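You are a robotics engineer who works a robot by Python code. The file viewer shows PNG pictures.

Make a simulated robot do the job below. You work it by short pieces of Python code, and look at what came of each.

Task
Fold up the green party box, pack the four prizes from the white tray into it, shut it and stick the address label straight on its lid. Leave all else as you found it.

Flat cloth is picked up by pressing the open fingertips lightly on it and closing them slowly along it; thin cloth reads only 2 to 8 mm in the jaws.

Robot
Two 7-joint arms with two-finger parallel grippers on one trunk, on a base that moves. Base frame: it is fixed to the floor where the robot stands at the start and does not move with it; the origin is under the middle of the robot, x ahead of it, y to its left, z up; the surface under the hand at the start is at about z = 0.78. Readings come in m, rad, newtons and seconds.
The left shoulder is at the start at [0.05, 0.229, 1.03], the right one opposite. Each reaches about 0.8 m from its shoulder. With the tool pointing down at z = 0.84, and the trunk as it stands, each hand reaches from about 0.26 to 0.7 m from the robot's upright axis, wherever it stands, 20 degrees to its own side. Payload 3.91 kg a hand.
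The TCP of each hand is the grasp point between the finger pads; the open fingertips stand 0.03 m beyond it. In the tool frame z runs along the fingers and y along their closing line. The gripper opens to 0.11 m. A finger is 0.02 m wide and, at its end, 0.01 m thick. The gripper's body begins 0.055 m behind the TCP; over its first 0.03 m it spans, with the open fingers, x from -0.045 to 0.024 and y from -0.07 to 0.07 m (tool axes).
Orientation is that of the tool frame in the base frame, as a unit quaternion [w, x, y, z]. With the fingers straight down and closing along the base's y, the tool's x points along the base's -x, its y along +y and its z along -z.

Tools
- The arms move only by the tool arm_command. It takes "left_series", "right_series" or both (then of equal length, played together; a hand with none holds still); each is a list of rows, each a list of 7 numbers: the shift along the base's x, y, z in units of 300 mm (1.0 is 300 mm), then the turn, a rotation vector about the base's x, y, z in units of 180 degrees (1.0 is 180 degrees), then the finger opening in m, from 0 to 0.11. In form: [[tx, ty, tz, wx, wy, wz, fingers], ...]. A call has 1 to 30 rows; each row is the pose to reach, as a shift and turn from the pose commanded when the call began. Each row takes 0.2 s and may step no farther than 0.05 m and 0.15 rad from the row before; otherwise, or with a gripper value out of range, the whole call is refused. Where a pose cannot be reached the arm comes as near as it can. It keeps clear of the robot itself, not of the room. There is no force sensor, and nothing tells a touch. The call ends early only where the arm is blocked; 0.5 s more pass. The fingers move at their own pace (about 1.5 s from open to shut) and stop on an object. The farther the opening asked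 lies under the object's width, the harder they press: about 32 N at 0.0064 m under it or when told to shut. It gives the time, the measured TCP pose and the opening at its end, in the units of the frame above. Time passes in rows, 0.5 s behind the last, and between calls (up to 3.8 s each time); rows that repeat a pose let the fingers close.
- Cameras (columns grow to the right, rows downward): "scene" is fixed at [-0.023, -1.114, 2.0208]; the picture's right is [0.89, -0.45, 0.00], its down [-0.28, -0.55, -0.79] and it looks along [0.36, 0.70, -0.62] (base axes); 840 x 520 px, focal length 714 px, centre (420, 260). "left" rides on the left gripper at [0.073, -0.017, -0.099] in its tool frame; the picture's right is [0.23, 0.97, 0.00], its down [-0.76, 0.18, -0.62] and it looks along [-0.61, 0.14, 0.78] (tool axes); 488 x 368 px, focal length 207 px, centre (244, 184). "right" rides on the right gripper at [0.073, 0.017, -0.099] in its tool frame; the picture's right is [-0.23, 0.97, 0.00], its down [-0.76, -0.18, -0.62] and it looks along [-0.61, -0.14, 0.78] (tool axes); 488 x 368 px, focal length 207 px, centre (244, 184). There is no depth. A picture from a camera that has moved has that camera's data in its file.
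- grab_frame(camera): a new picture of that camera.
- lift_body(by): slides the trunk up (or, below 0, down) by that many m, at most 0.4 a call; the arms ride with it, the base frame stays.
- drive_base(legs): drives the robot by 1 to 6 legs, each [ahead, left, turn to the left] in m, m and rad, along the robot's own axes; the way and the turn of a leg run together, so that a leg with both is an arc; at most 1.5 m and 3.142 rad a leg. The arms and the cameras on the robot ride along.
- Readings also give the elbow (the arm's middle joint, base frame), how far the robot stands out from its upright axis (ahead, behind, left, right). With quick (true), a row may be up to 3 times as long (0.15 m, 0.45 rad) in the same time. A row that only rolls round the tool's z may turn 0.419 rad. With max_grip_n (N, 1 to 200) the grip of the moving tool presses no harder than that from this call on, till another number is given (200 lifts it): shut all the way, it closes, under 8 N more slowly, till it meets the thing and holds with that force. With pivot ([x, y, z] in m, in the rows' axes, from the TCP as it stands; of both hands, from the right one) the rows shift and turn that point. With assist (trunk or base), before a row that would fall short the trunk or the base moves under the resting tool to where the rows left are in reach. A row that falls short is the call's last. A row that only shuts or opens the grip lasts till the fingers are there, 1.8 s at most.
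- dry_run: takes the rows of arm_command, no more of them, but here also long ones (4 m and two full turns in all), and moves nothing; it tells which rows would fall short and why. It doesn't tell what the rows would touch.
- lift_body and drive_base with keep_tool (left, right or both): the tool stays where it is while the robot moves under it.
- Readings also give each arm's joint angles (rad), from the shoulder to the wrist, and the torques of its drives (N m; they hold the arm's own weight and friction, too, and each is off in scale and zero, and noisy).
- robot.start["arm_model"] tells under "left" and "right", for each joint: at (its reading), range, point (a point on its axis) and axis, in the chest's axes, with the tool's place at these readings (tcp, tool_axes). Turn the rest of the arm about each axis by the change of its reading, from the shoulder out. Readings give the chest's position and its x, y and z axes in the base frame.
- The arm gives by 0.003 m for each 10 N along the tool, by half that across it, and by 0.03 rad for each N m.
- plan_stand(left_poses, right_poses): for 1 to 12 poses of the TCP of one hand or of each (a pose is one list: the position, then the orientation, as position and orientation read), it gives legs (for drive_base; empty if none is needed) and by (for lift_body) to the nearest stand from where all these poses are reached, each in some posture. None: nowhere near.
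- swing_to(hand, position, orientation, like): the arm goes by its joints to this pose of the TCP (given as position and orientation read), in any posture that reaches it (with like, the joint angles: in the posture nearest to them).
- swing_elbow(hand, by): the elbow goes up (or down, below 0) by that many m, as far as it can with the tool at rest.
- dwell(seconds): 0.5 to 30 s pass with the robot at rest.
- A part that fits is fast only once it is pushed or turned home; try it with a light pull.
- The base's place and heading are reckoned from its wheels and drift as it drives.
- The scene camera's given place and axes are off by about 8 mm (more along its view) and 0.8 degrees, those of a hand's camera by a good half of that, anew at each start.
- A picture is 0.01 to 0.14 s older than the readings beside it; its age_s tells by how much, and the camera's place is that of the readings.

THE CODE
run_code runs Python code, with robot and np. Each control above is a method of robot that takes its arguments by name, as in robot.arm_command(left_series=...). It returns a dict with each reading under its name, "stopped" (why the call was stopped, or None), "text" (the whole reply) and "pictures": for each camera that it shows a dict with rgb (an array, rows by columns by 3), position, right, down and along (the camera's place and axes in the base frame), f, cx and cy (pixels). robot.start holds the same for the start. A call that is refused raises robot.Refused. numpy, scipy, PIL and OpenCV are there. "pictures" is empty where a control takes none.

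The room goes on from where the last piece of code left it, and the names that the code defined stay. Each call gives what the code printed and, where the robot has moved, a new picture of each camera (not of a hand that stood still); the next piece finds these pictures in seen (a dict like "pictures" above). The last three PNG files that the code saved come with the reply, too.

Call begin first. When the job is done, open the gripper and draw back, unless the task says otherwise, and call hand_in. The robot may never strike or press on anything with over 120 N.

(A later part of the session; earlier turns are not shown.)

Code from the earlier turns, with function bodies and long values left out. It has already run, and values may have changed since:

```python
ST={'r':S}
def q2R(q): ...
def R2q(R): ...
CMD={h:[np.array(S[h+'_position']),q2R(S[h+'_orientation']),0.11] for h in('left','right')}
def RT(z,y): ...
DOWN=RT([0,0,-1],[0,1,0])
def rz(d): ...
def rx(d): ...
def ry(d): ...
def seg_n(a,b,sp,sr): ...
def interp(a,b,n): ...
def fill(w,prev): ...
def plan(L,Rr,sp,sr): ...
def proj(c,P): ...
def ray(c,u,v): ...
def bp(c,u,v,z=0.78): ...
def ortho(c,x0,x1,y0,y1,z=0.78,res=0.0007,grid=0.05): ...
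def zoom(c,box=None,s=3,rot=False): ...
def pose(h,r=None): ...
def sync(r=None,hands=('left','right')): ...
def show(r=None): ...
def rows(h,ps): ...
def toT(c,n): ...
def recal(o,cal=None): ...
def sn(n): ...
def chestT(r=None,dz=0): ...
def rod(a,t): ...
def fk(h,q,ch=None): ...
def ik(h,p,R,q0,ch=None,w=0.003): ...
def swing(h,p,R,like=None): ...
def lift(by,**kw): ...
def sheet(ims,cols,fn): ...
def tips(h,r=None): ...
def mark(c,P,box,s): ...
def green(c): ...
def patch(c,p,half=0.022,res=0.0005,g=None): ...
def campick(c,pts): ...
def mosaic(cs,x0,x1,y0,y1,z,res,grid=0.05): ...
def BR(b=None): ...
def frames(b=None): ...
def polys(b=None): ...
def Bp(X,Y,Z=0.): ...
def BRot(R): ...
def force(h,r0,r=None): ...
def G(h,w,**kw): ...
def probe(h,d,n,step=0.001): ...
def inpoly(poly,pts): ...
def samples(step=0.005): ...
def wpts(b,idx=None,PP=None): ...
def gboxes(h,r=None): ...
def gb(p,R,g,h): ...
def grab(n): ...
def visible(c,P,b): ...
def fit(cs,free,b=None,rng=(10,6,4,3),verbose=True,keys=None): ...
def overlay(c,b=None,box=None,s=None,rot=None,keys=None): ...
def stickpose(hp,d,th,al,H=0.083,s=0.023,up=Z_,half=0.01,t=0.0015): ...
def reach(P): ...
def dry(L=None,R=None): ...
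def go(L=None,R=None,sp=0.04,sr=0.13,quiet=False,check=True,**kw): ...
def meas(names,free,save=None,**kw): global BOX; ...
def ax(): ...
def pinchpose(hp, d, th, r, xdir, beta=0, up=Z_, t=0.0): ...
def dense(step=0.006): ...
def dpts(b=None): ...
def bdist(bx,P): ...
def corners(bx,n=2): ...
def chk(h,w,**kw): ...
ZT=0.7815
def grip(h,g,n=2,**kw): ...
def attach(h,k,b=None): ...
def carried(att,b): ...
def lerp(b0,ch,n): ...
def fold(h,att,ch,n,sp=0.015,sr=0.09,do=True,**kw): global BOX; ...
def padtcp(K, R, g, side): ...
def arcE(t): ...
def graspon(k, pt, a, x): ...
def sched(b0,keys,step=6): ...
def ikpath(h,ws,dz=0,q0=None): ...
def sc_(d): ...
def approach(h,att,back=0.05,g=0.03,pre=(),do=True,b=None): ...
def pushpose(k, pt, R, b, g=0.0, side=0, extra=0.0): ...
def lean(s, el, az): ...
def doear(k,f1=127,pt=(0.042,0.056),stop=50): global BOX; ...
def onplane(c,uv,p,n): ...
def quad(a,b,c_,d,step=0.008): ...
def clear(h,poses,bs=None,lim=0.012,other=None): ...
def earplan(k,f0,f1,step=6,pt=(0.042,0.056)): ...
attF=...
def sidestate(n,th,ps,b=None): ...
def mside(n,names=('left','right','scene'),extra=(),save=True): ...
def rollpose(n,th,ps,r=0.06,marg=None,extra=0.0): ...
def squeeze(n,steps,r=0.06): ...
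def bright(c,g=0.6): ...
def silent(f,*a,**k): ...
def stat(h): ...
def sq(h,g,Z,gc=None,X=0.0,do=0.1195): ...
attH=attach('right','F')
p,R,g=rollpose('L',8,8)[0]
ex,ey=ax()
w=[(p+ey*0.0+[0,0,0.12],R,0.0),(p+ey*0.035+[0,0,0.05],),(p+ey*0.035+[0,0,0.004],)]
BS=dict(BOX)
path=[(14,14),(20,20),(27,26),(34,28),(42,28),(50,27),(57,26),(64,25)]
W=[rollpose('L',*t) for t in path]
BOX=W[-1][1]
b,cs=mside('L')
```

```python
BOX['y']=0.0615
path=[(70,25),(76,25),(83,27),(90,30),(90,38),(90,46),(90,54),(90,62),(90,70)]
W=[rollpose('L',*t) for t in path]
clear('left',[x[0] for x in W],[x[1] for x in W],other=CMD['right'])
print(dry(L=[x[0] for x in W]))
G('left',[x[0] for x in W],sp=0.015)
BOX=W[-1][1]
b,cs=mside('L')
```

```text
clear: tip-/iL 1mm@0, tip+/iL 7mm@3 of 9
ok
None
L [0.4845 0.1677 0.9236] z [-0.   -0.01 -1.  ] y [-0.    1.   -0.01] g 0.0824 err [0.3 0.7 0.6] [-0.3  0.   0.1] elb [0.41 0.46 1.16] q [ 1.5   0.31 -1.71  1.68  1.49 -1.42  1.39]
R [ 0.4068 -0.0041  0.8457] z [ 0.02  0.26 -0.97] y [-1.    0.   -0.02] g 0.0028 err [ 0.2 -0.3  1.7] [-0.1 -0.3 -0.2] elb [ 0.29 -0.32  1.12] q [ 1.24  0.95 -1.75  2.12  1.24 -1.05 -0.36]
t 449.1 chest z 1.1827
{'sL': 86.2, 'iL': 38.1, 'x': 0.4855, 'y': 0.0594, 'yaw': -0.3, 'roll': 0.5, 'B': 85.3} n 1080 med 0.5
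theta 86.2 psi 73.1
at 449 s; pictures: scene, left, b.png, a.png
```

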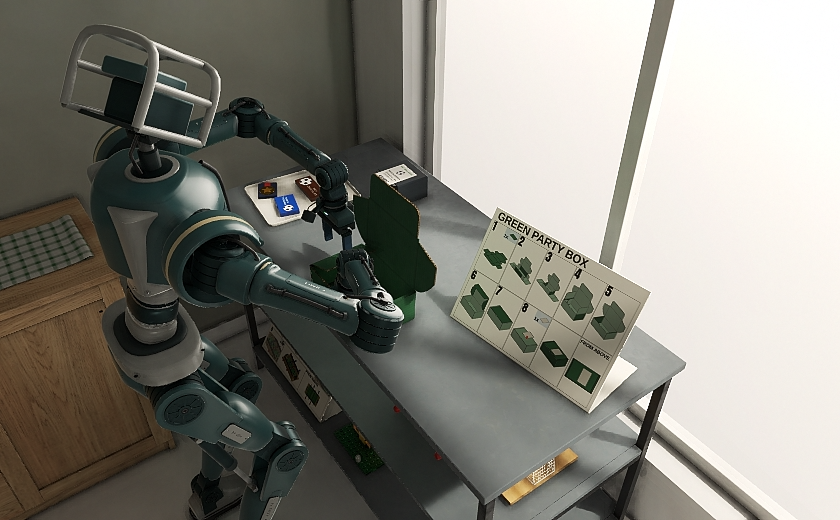

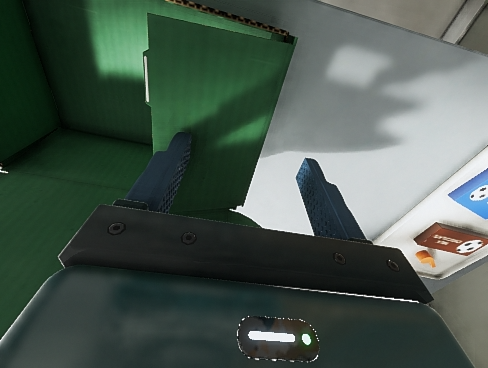

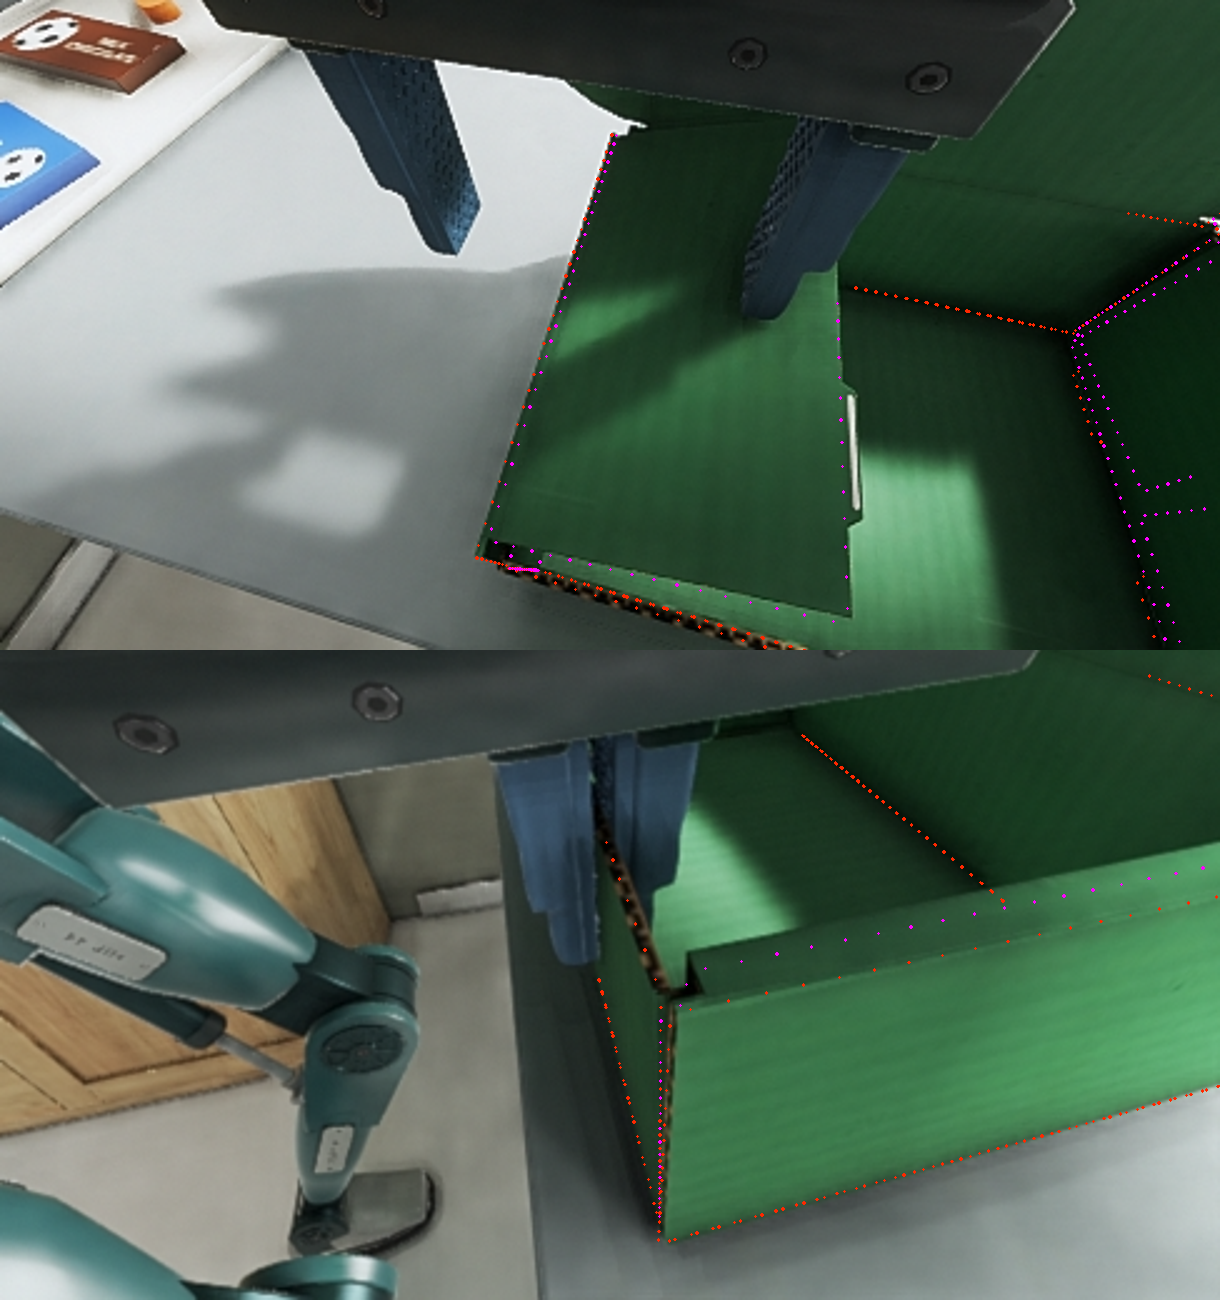

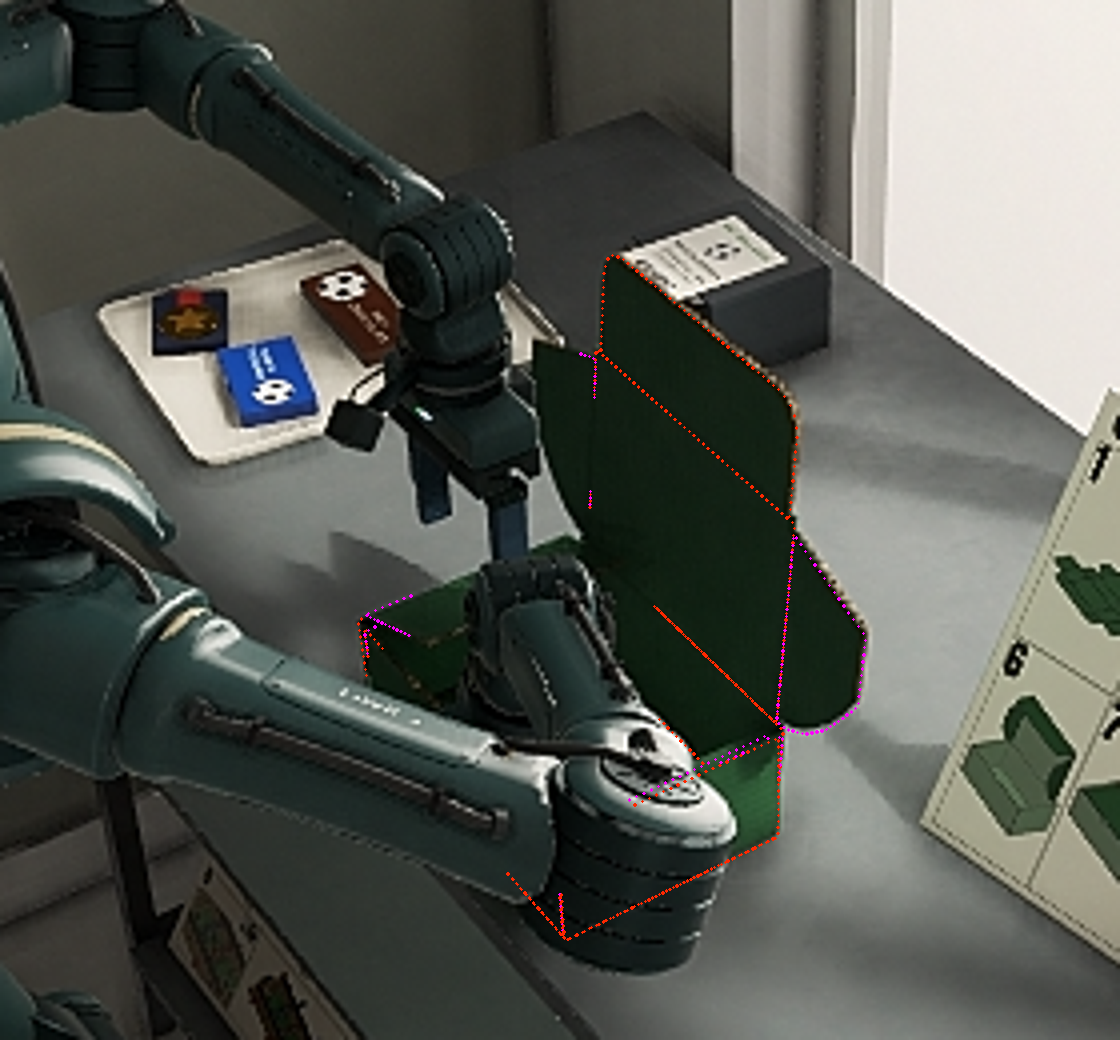

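```python
W=[rollpose('L',90,t) for t in (78,85,91)]+[rollpose('L',90,t,marg=m) for t,m in [(98,.009),(105,.0045),(113,.002),(121,.001)]]
clear('left',[x[0] for x in W],[x[1] for x in W],other=CMD['right'])
print(dry(L=[x[0] for x in W]));print([round(x[0][2],4) for x in W])
G('left',[x[0] for x in W],sp=0.012)
BOX=W[-1][1];stat('left')
b,cs=mside('L')
```

```text
clear: tip+/eFL -3mm@6, tip+/eBL -1mm@6, tip-/iL 1mm@2, tip+/tL 2mm@6, tip+/sL 2mm@6, fin+/tL 6mm@6, fin+/sL 6mm@6, tip+/iL 7mm@6, fin+/iL 8mm@6 of 7
ok
None
[np.float64(0.082), np.float64(0.082), np.float64(0.082), np.float64(0.0694), np.float64(0.064), np.float64(0.0597), np.float64(0.0558)]
L [0.485  0.1544 0.8711] z [ 0. -0. -1.] y [ 0.  1. -0.] g 0.0563 err [0.8 0.3 0.8] [-0.1 -0.1 -0.2] elb [0.41 0.44 1.13] q [ 1.41  0.25 -1.77  1.59  1.41 -1.33  1.38]
R [ 0.4068 -0.0041  0.8457] z [ 0.02  0.26 -0.97] y [-1.    0.   -0.02] g 0.0028 err [ 0.2 -0.3  1.7] [-0.1 -0.3 -0.2] elb [ 0.29 -0.31  1.12] q [ 1.24  0.95 -1.75  2.11  1.23 -1.05 -0.36]
t 450.8 chest z 1.1856
0.0558 0.0563 pos [0.0008 0.0929 0.0896] err [0.8 0.3 0.8] other [ 0.2 -0.3  1.7]
{'sL': 86.5, 'iL': 59.2, 'x': 0.4864, 'y': 0.0596, 'yaw': -0.5, 'roll': 0.6, 'B': 85.5} n 979 med 0.53
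theta 86.5 psi 119.7
at 451 s; pictures: scene, left, b.png, a.png
```

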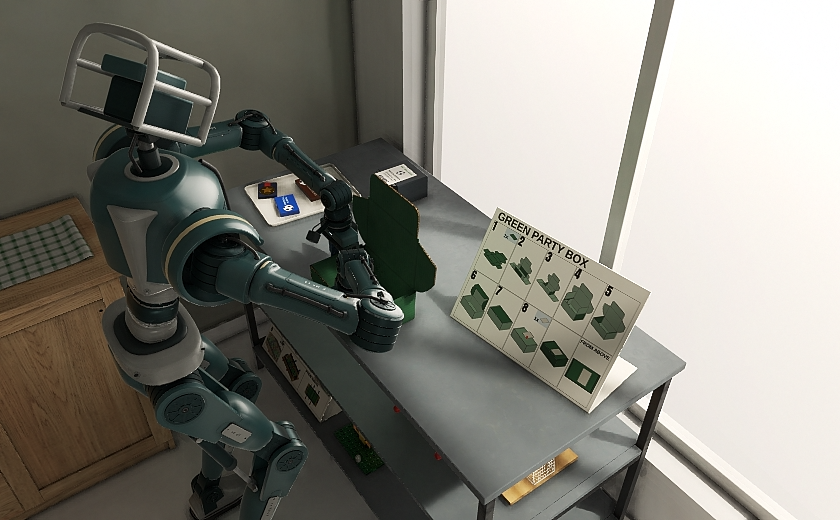

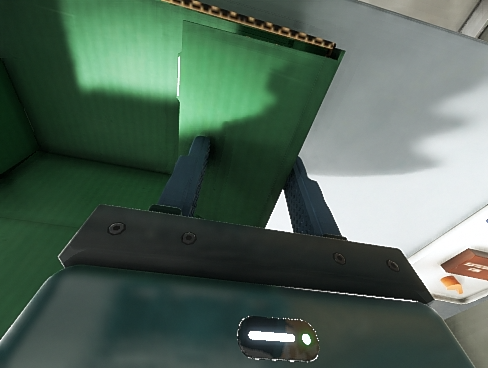

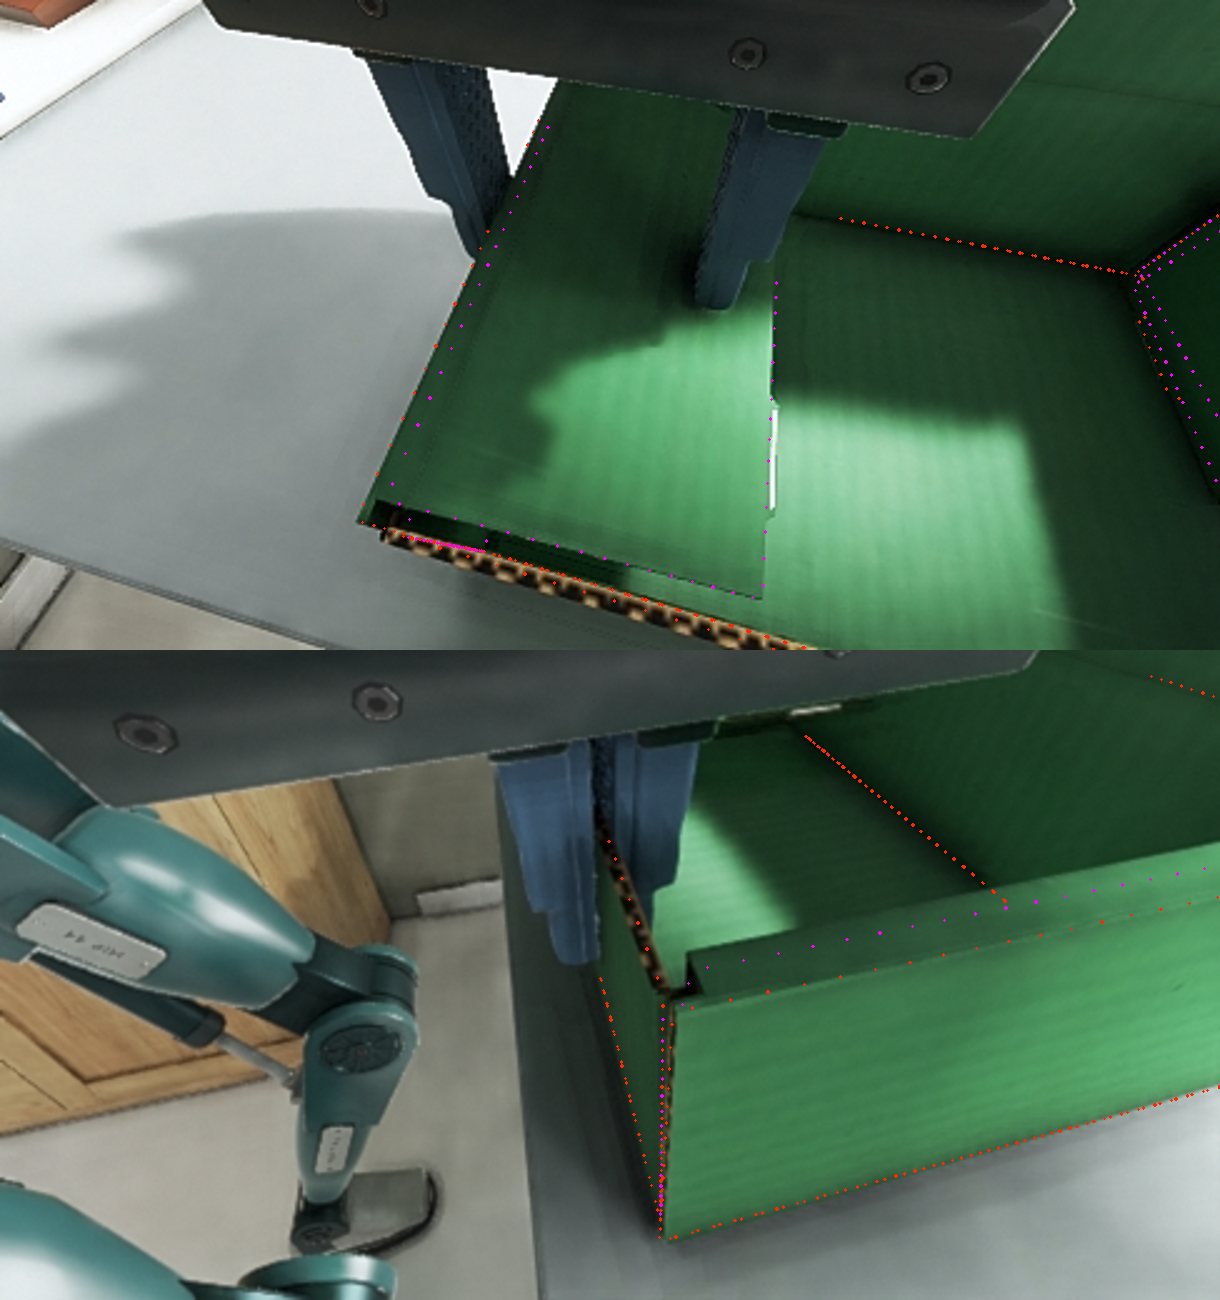

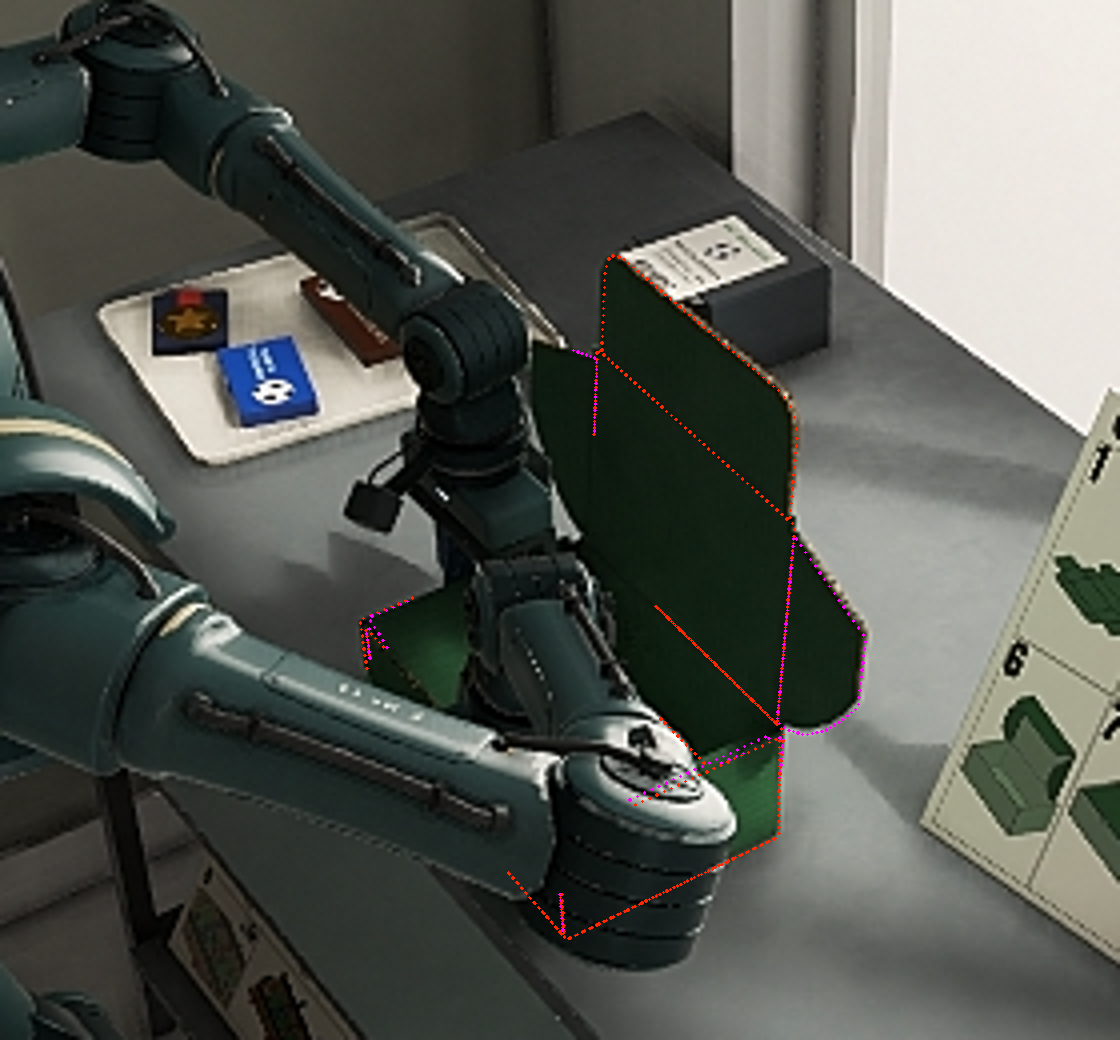

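```python
BOX['y']=0.061
squeeze('L',[(129,.001),(137,.001),(144,.001),(151,.001),(158,.001)])
BOX=sidestate('L',90,158);stat('left')
G('left',[sq('left',0.031,0.064,do=0.1205)],quiet=True);stat('left')
G('left',[sq('left',0.031,0.040,do=0.1205)],sp=0.008,quiet=True);stat('left')
b,cs=mside('L')
```

```text
L [0.4851 0.1672 0.8438] z [-0.  0. -1.] y [0. 1. 0.] g 0.0312 err [0.9 1.3 1.1] [ 0.   0.2 -0.3] elb [0.4  0.44 1.12] q [ 1.36  0.27 -1.8   1.57  1.36 -1.3   1.35]
R [ 0.4066 -0.0034  0.8457] z [ 0.02  0.25 -0.97] y [-1.   -0.   -0.02] g 0.0028 err [0.  0.4 1.7] [-0.2 -0.1 -0. ] elb [ 0.29 -0.32  1.12] q [ 1.24  0.94 -1.75  2.11  1.23 -1.05 -0.36]
t 453.8 chest z 1.1856
0.0311 0.0312 pos [0.0009 0.1062 0.0623] err [0.9 1.3 1.1] other [0.  0.4 1.7]
0.031 0.0314 pos [0.0001 0.106  0.0627] err [ 0.1  1.  -1.3] other [0.  0.4 1.7]
0.031 0.0315 pos [-0.0003  0.1057  0.0419] err [-0.3  0.7  1.9] other [0.  0.3 1.7]
{'sL': 88.6, 'iL': 85.9, 'x': 0.4848, 'y': 0.0587, 'yaw': -0.1, 'roll': -0.8, 'B': 85.8} n 846 med 0.49
theta 88.6 psi 164.9
at 456 s; pictures: scene, left, b.png, a.png
```

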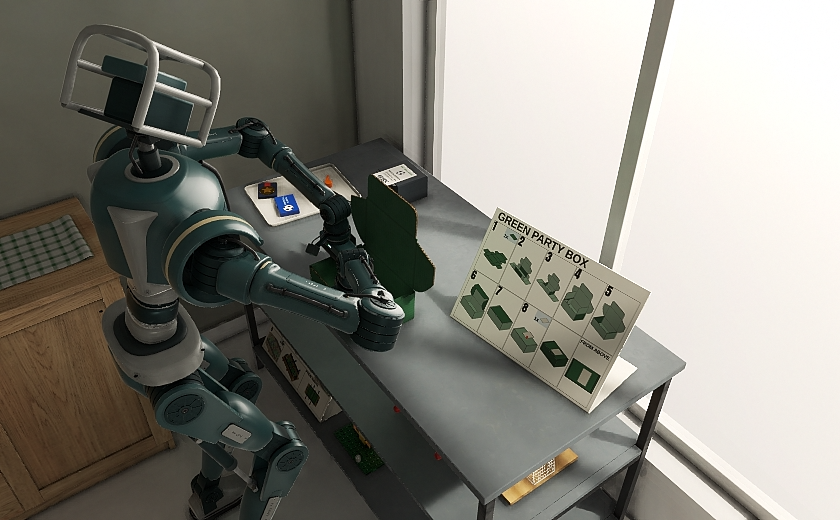

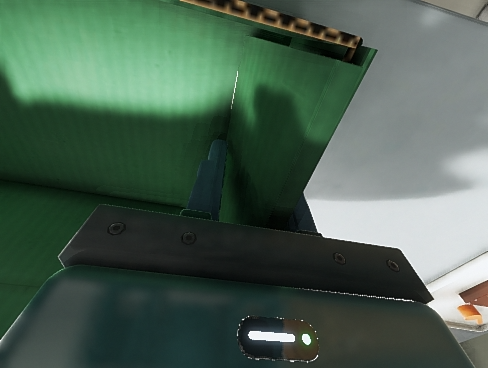

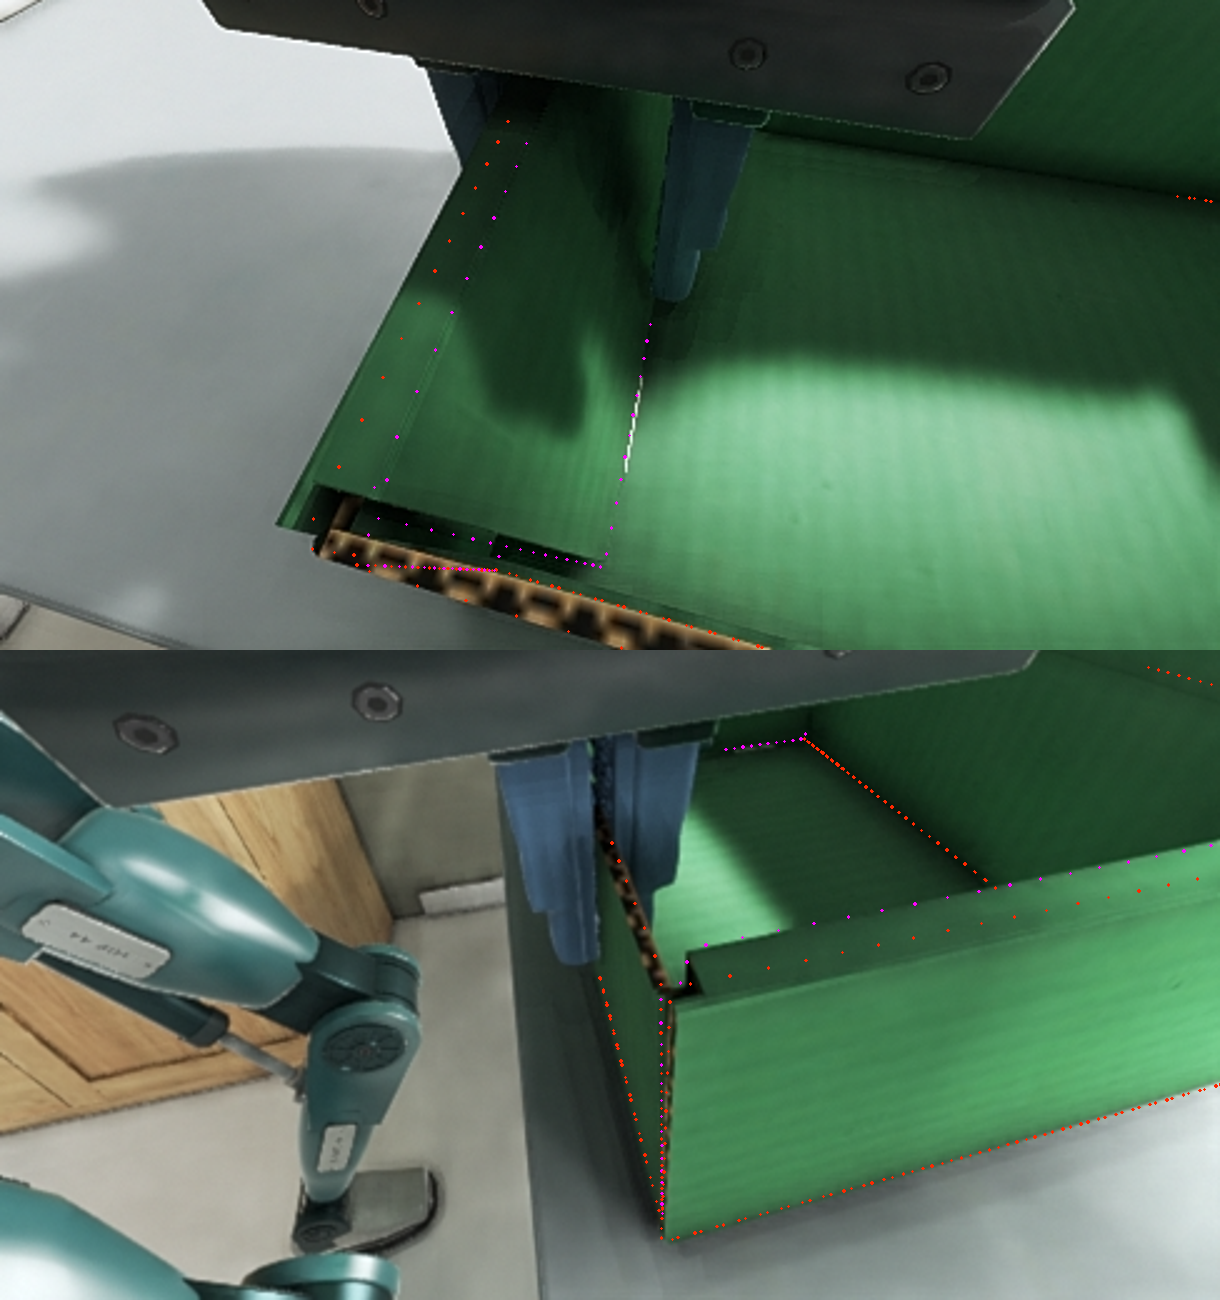

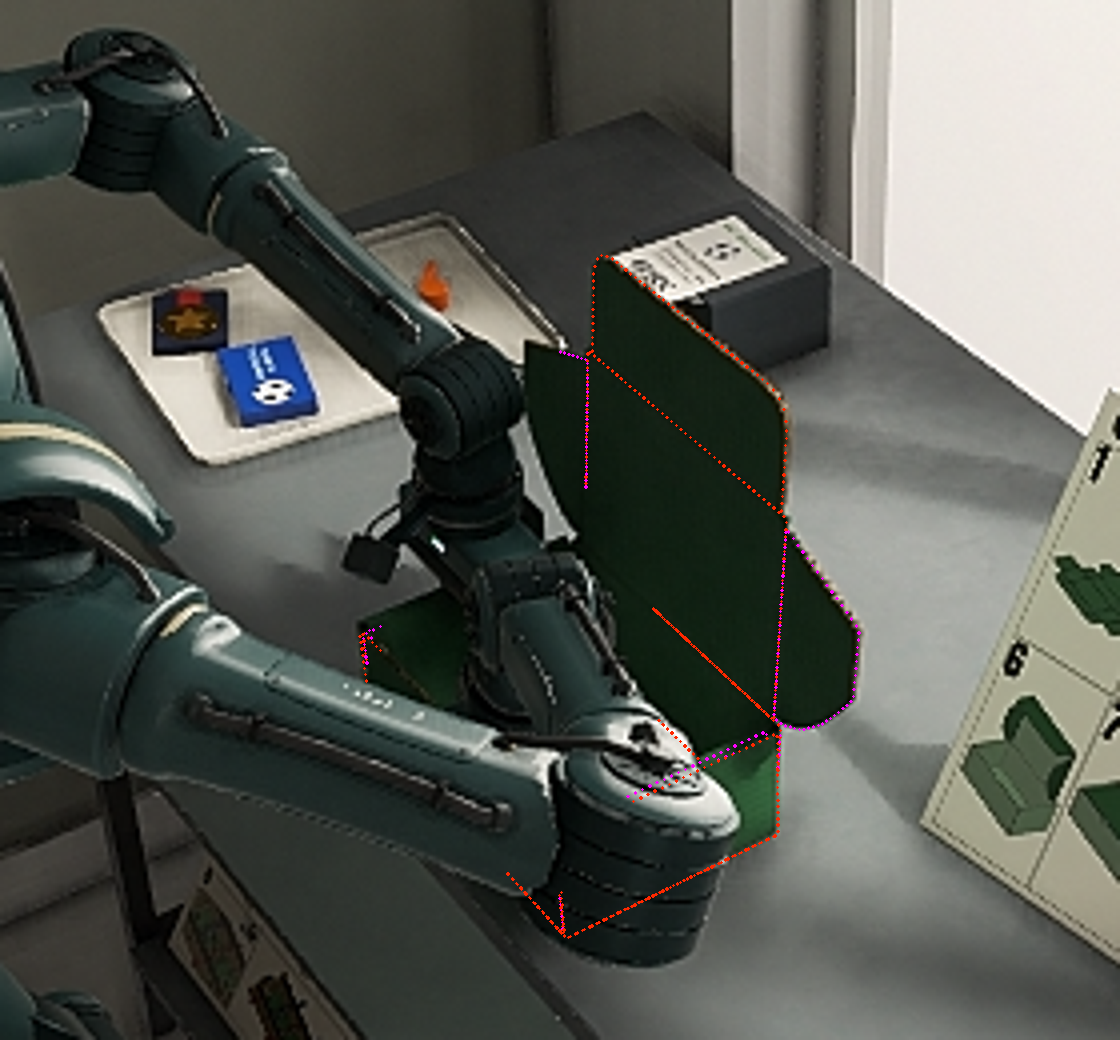

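```python
for gc in (0.024,0.019,0.014,0.009,0.004):
    wd=ST['r']['left_grip_width']
    G('left',[sq('left',max(gc,wd-0.004),0.040,gc)],quiet=True);stat('left')
    G('left',[sq('left',max(gc,ST['r']['left_grip_width']),0.040,gc)],quiet=True);stat('left')
BOX=sidestate('L',90,180)
b,cs=mside('L')
```

```text
0.024 0.0267 pos [0.0005 0.1078 0.041 ] err [0.5 2.1 1. ] other [-0.1  0.4  1.7]
0.024 0.0262 pos [0.0005 0.1081 0.041 ] err [0.5 2.  1. ] other [-0.1  0.4  1.7]
0.019 0.0223 pos [-0.0003  0.1103  0.0422] err [-0.3  1.9  2.2] other [-0.1  0.3  1.7]
0.019 0.0223 pos [-0.0003  0.1103  0.0422] err [-0.3  2.   2.2] other [-0.1  0.3  1.7]
0.014 0.0182 pos [0.0007 0.1107 0.0415] err [0.7 0.4 1.5] other [-0.1  0.2  1.7]
0.014 0.018 pos [0.0007 0.1107 0.0415] err [0.7 0.3 1.5] other [-0.1  0.2  1.7]
0.009 0.0103 pos [0.0004 0.1146 0.0409] err [0.4 2.1 0.9] other [0.1 0.7 1.2]
0.009 0.0095 pos [0.0004 0.115  0.0409] err [0.4 0.6 0.9] other [0.1 0.7 1.2]
0.004 0.0091 pos [0.0001 0.116  0.0413] err [ 0.1 -0.7  1.3] other [0.2 1.1 1.2]
0.004 0.009 pos [0.0001 0.116  0.0413] err [0.1 1.1 1.3] other [0.2 1.1 1.2]
{'sL': 86.9, 'iL': 90.8, 'x': 0.4852, 'y': 0.059, 'yaw': -0.3, 'roll': -0.7, 'B': 86.0} n 891 med 0.49
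theta 86.9 psi 180.8
at 461 s; pictures: scene, left, b.png, a.png
```

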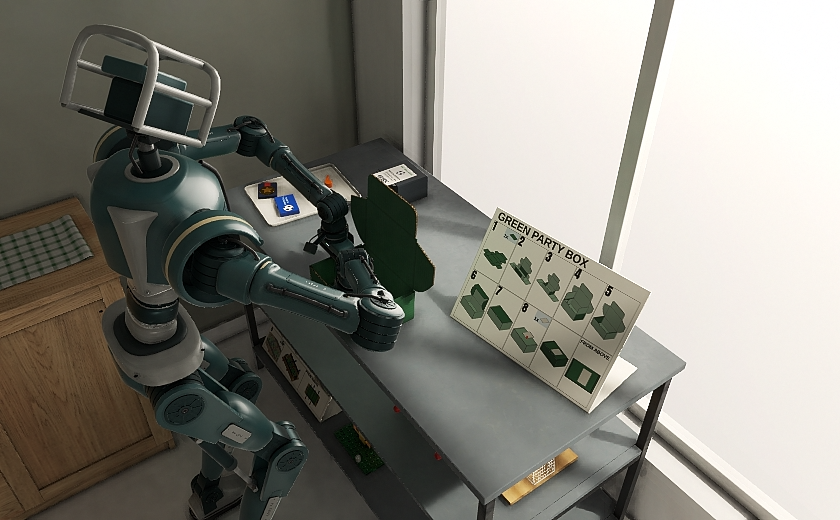

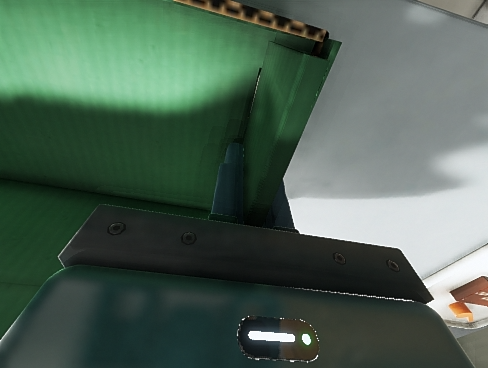

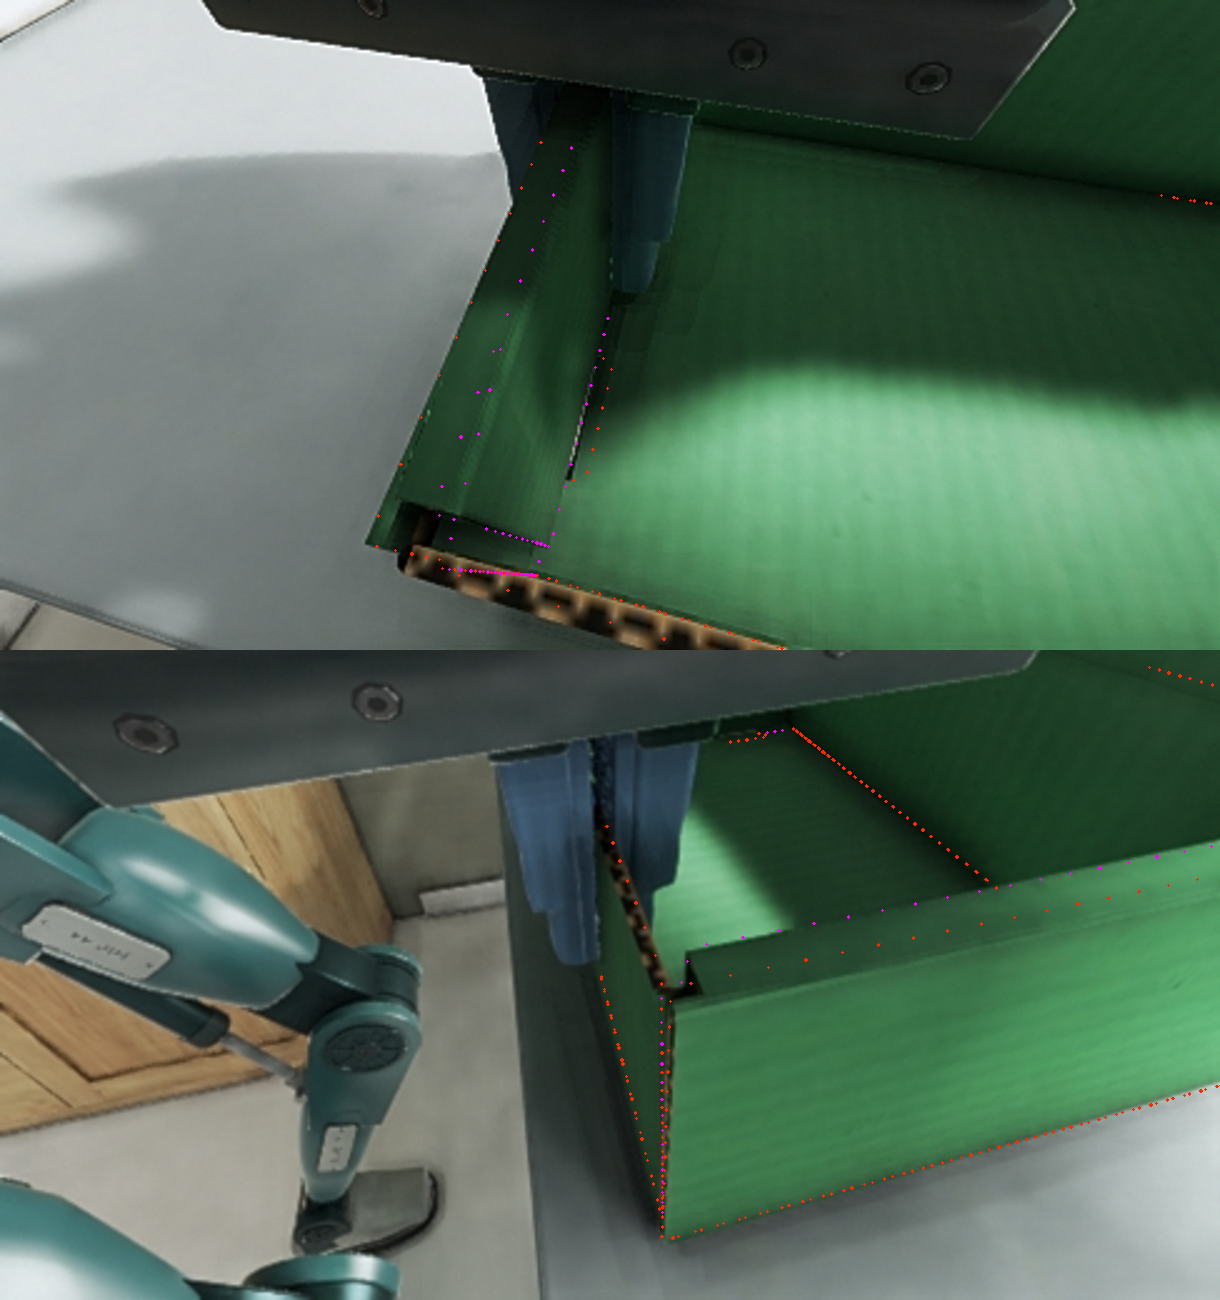

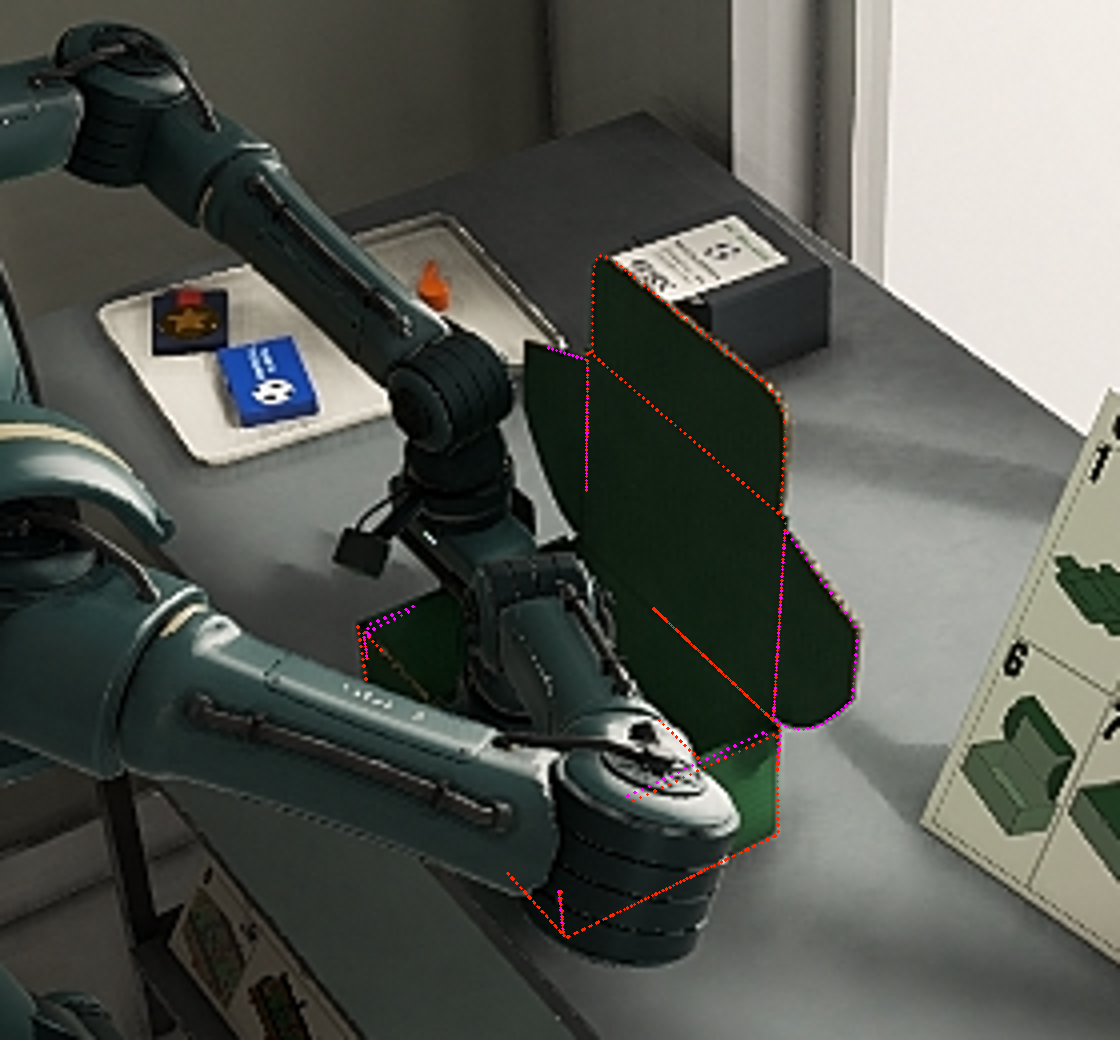

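```python
p=CMD['left'][0].copy()
G('left',[(p+[0,0,-0.003],)],quiet=True);stat('left')
G('left',[(p,)],quiet=True)
for g in (0.013,0.02,0.05): grip('left',g,n=1)
c1=grab('left')
G('left',[(p+[0,0,0.09],),(Bp(-0.02,0.06,0.17),BRot(DOWN),0.11)],sp=0.025)
c2=grab('left')
sheet([zoom(c,(0,0,488,260),2.5,True) for c in (c1,c2)],1,'b.png')
```

```text
0.004 0.009 pos [0.0001 0.116  0.0413] err [0.1 1.1 4.3] other [0.2 1.1 1.2]
left grip 0.0129
left grip 0.0197
left grip 0.05
L [0.4633 0.1233 0.9524] z [ 0.01 -0.   -1.  ] y [ 0.  1. -0.] g 0.1095 err [-0.9  2.3  0.9] [-0.1 -0.4 -0.2] elb [0.42 0.42 1.17] q [ 1.56  0.18 -1.68  1.66  1.54 -1.46  1.48]
R [ 0.4082 -0.0029  0.8457] z [ 0.01  0.26 -0.97] y [-1.   -0.   -0.02] g 0.0028 err [1.6 0.8 1.7] [0.  0.1 0.1] elb [ 0.29 -0.32  1.12] q [ 1.26  0.95 -1.77  2.11  1.25 -1.04 -0.36]
t 466.0 chest z 1.1828
at 466 s; pictures: scene, left, b.png
```

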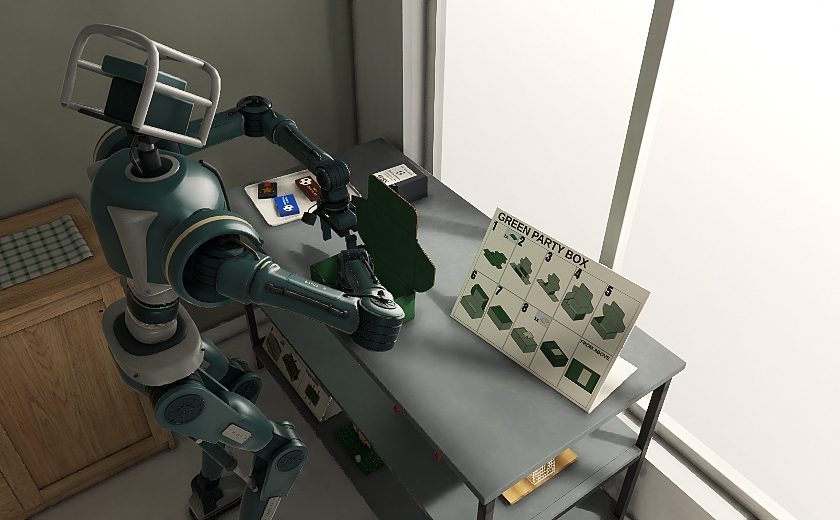

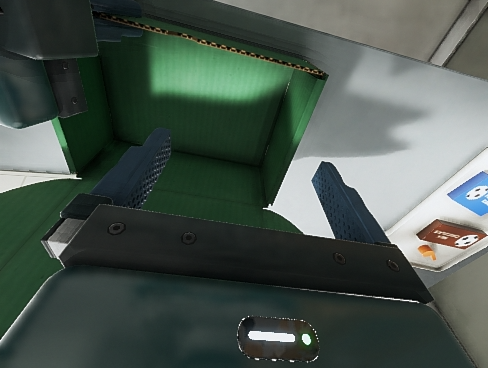

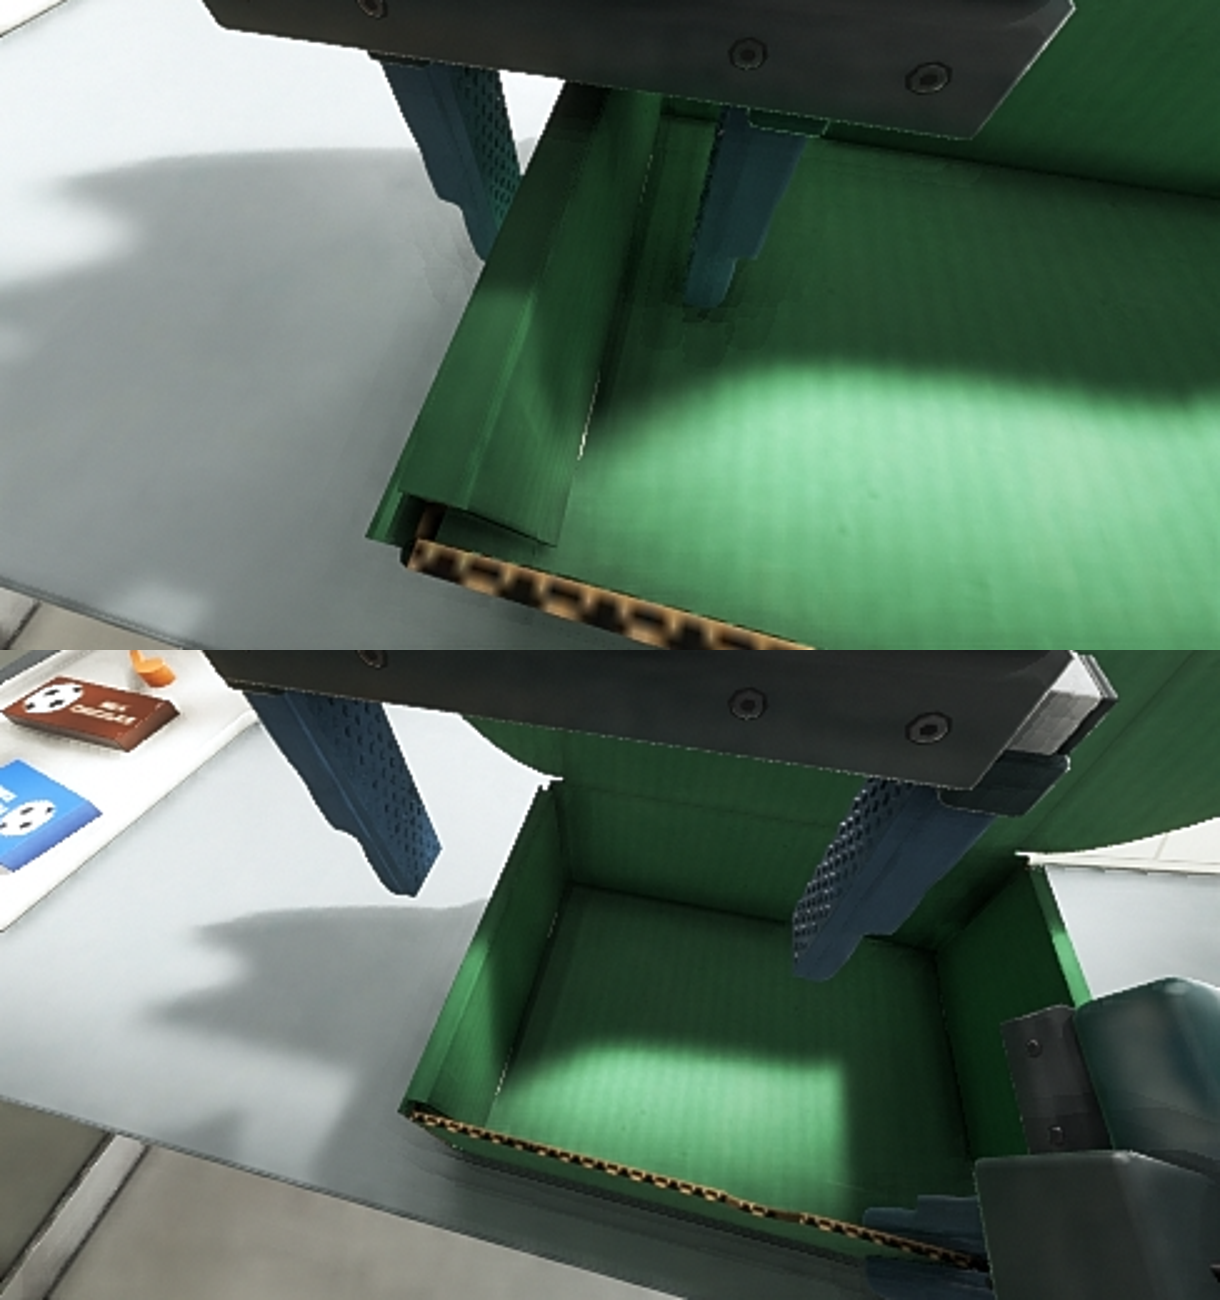

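```python
BOX.update(eFL=90,eBL=90,B=86)
G('right',[carried(attH,BOX)],quiet=True)
grip('right',0.03)
p,R,_=CMD['right'];a=-R.apply([0,0,1])
w=[(p+a*0.08,None,0.03),(Bp(-0.04,-0.17,0.19),BRot(rx(-20)*DOWN),0.11)]
if not chk('right',w): G('right',w,sp=0.03)
cs=meas(('left','right','scene'),['x','y','yaw','F','B','sL','iL','sR','iR','lid'],save=True)
BOX0=dict(BOX)
```

```text
right grip 0.0293
clear: free of 25
ok
L [0.4641 0.1227 0.952 ] z [ 0.01 -0.   -1.  ] y [ 0.  1. -0.] g 0.1095 err [-0.1  1.7  0.5] [-0.1 -0.3 -0.2] elb [0.42 0.42 1.17] q [ 1.56  0.18 -1.68  1.66  1.55 -1.46  1.48]
R [ 0.4437 -0.1074  0.9717] z [ 0.01 -0.34 -0.94] y [-0.    0.94 -0.34] g 0.1099 err [-0.9  1.7  0.2] [ 0.1 -0.4  0.3] elb [ 0.31 -0.31  1.17] q [ 1.55  0.92 -1.65  2.1   1.37 -1.81  1.17]
t 471.0 chest z 1.181
{'x': 0.483, 'y': 0.0588, 'yaw': 0.5, 'F': 90.9, 'B': 85.9, 'sL': 88.1, 'iL': 88.2, 'sR': 91.1, 'iR': 86.7, 'lid': 0.0} n 1378 med 0.49
at 471 s; pictures: scene, right, b.png, a.png
```

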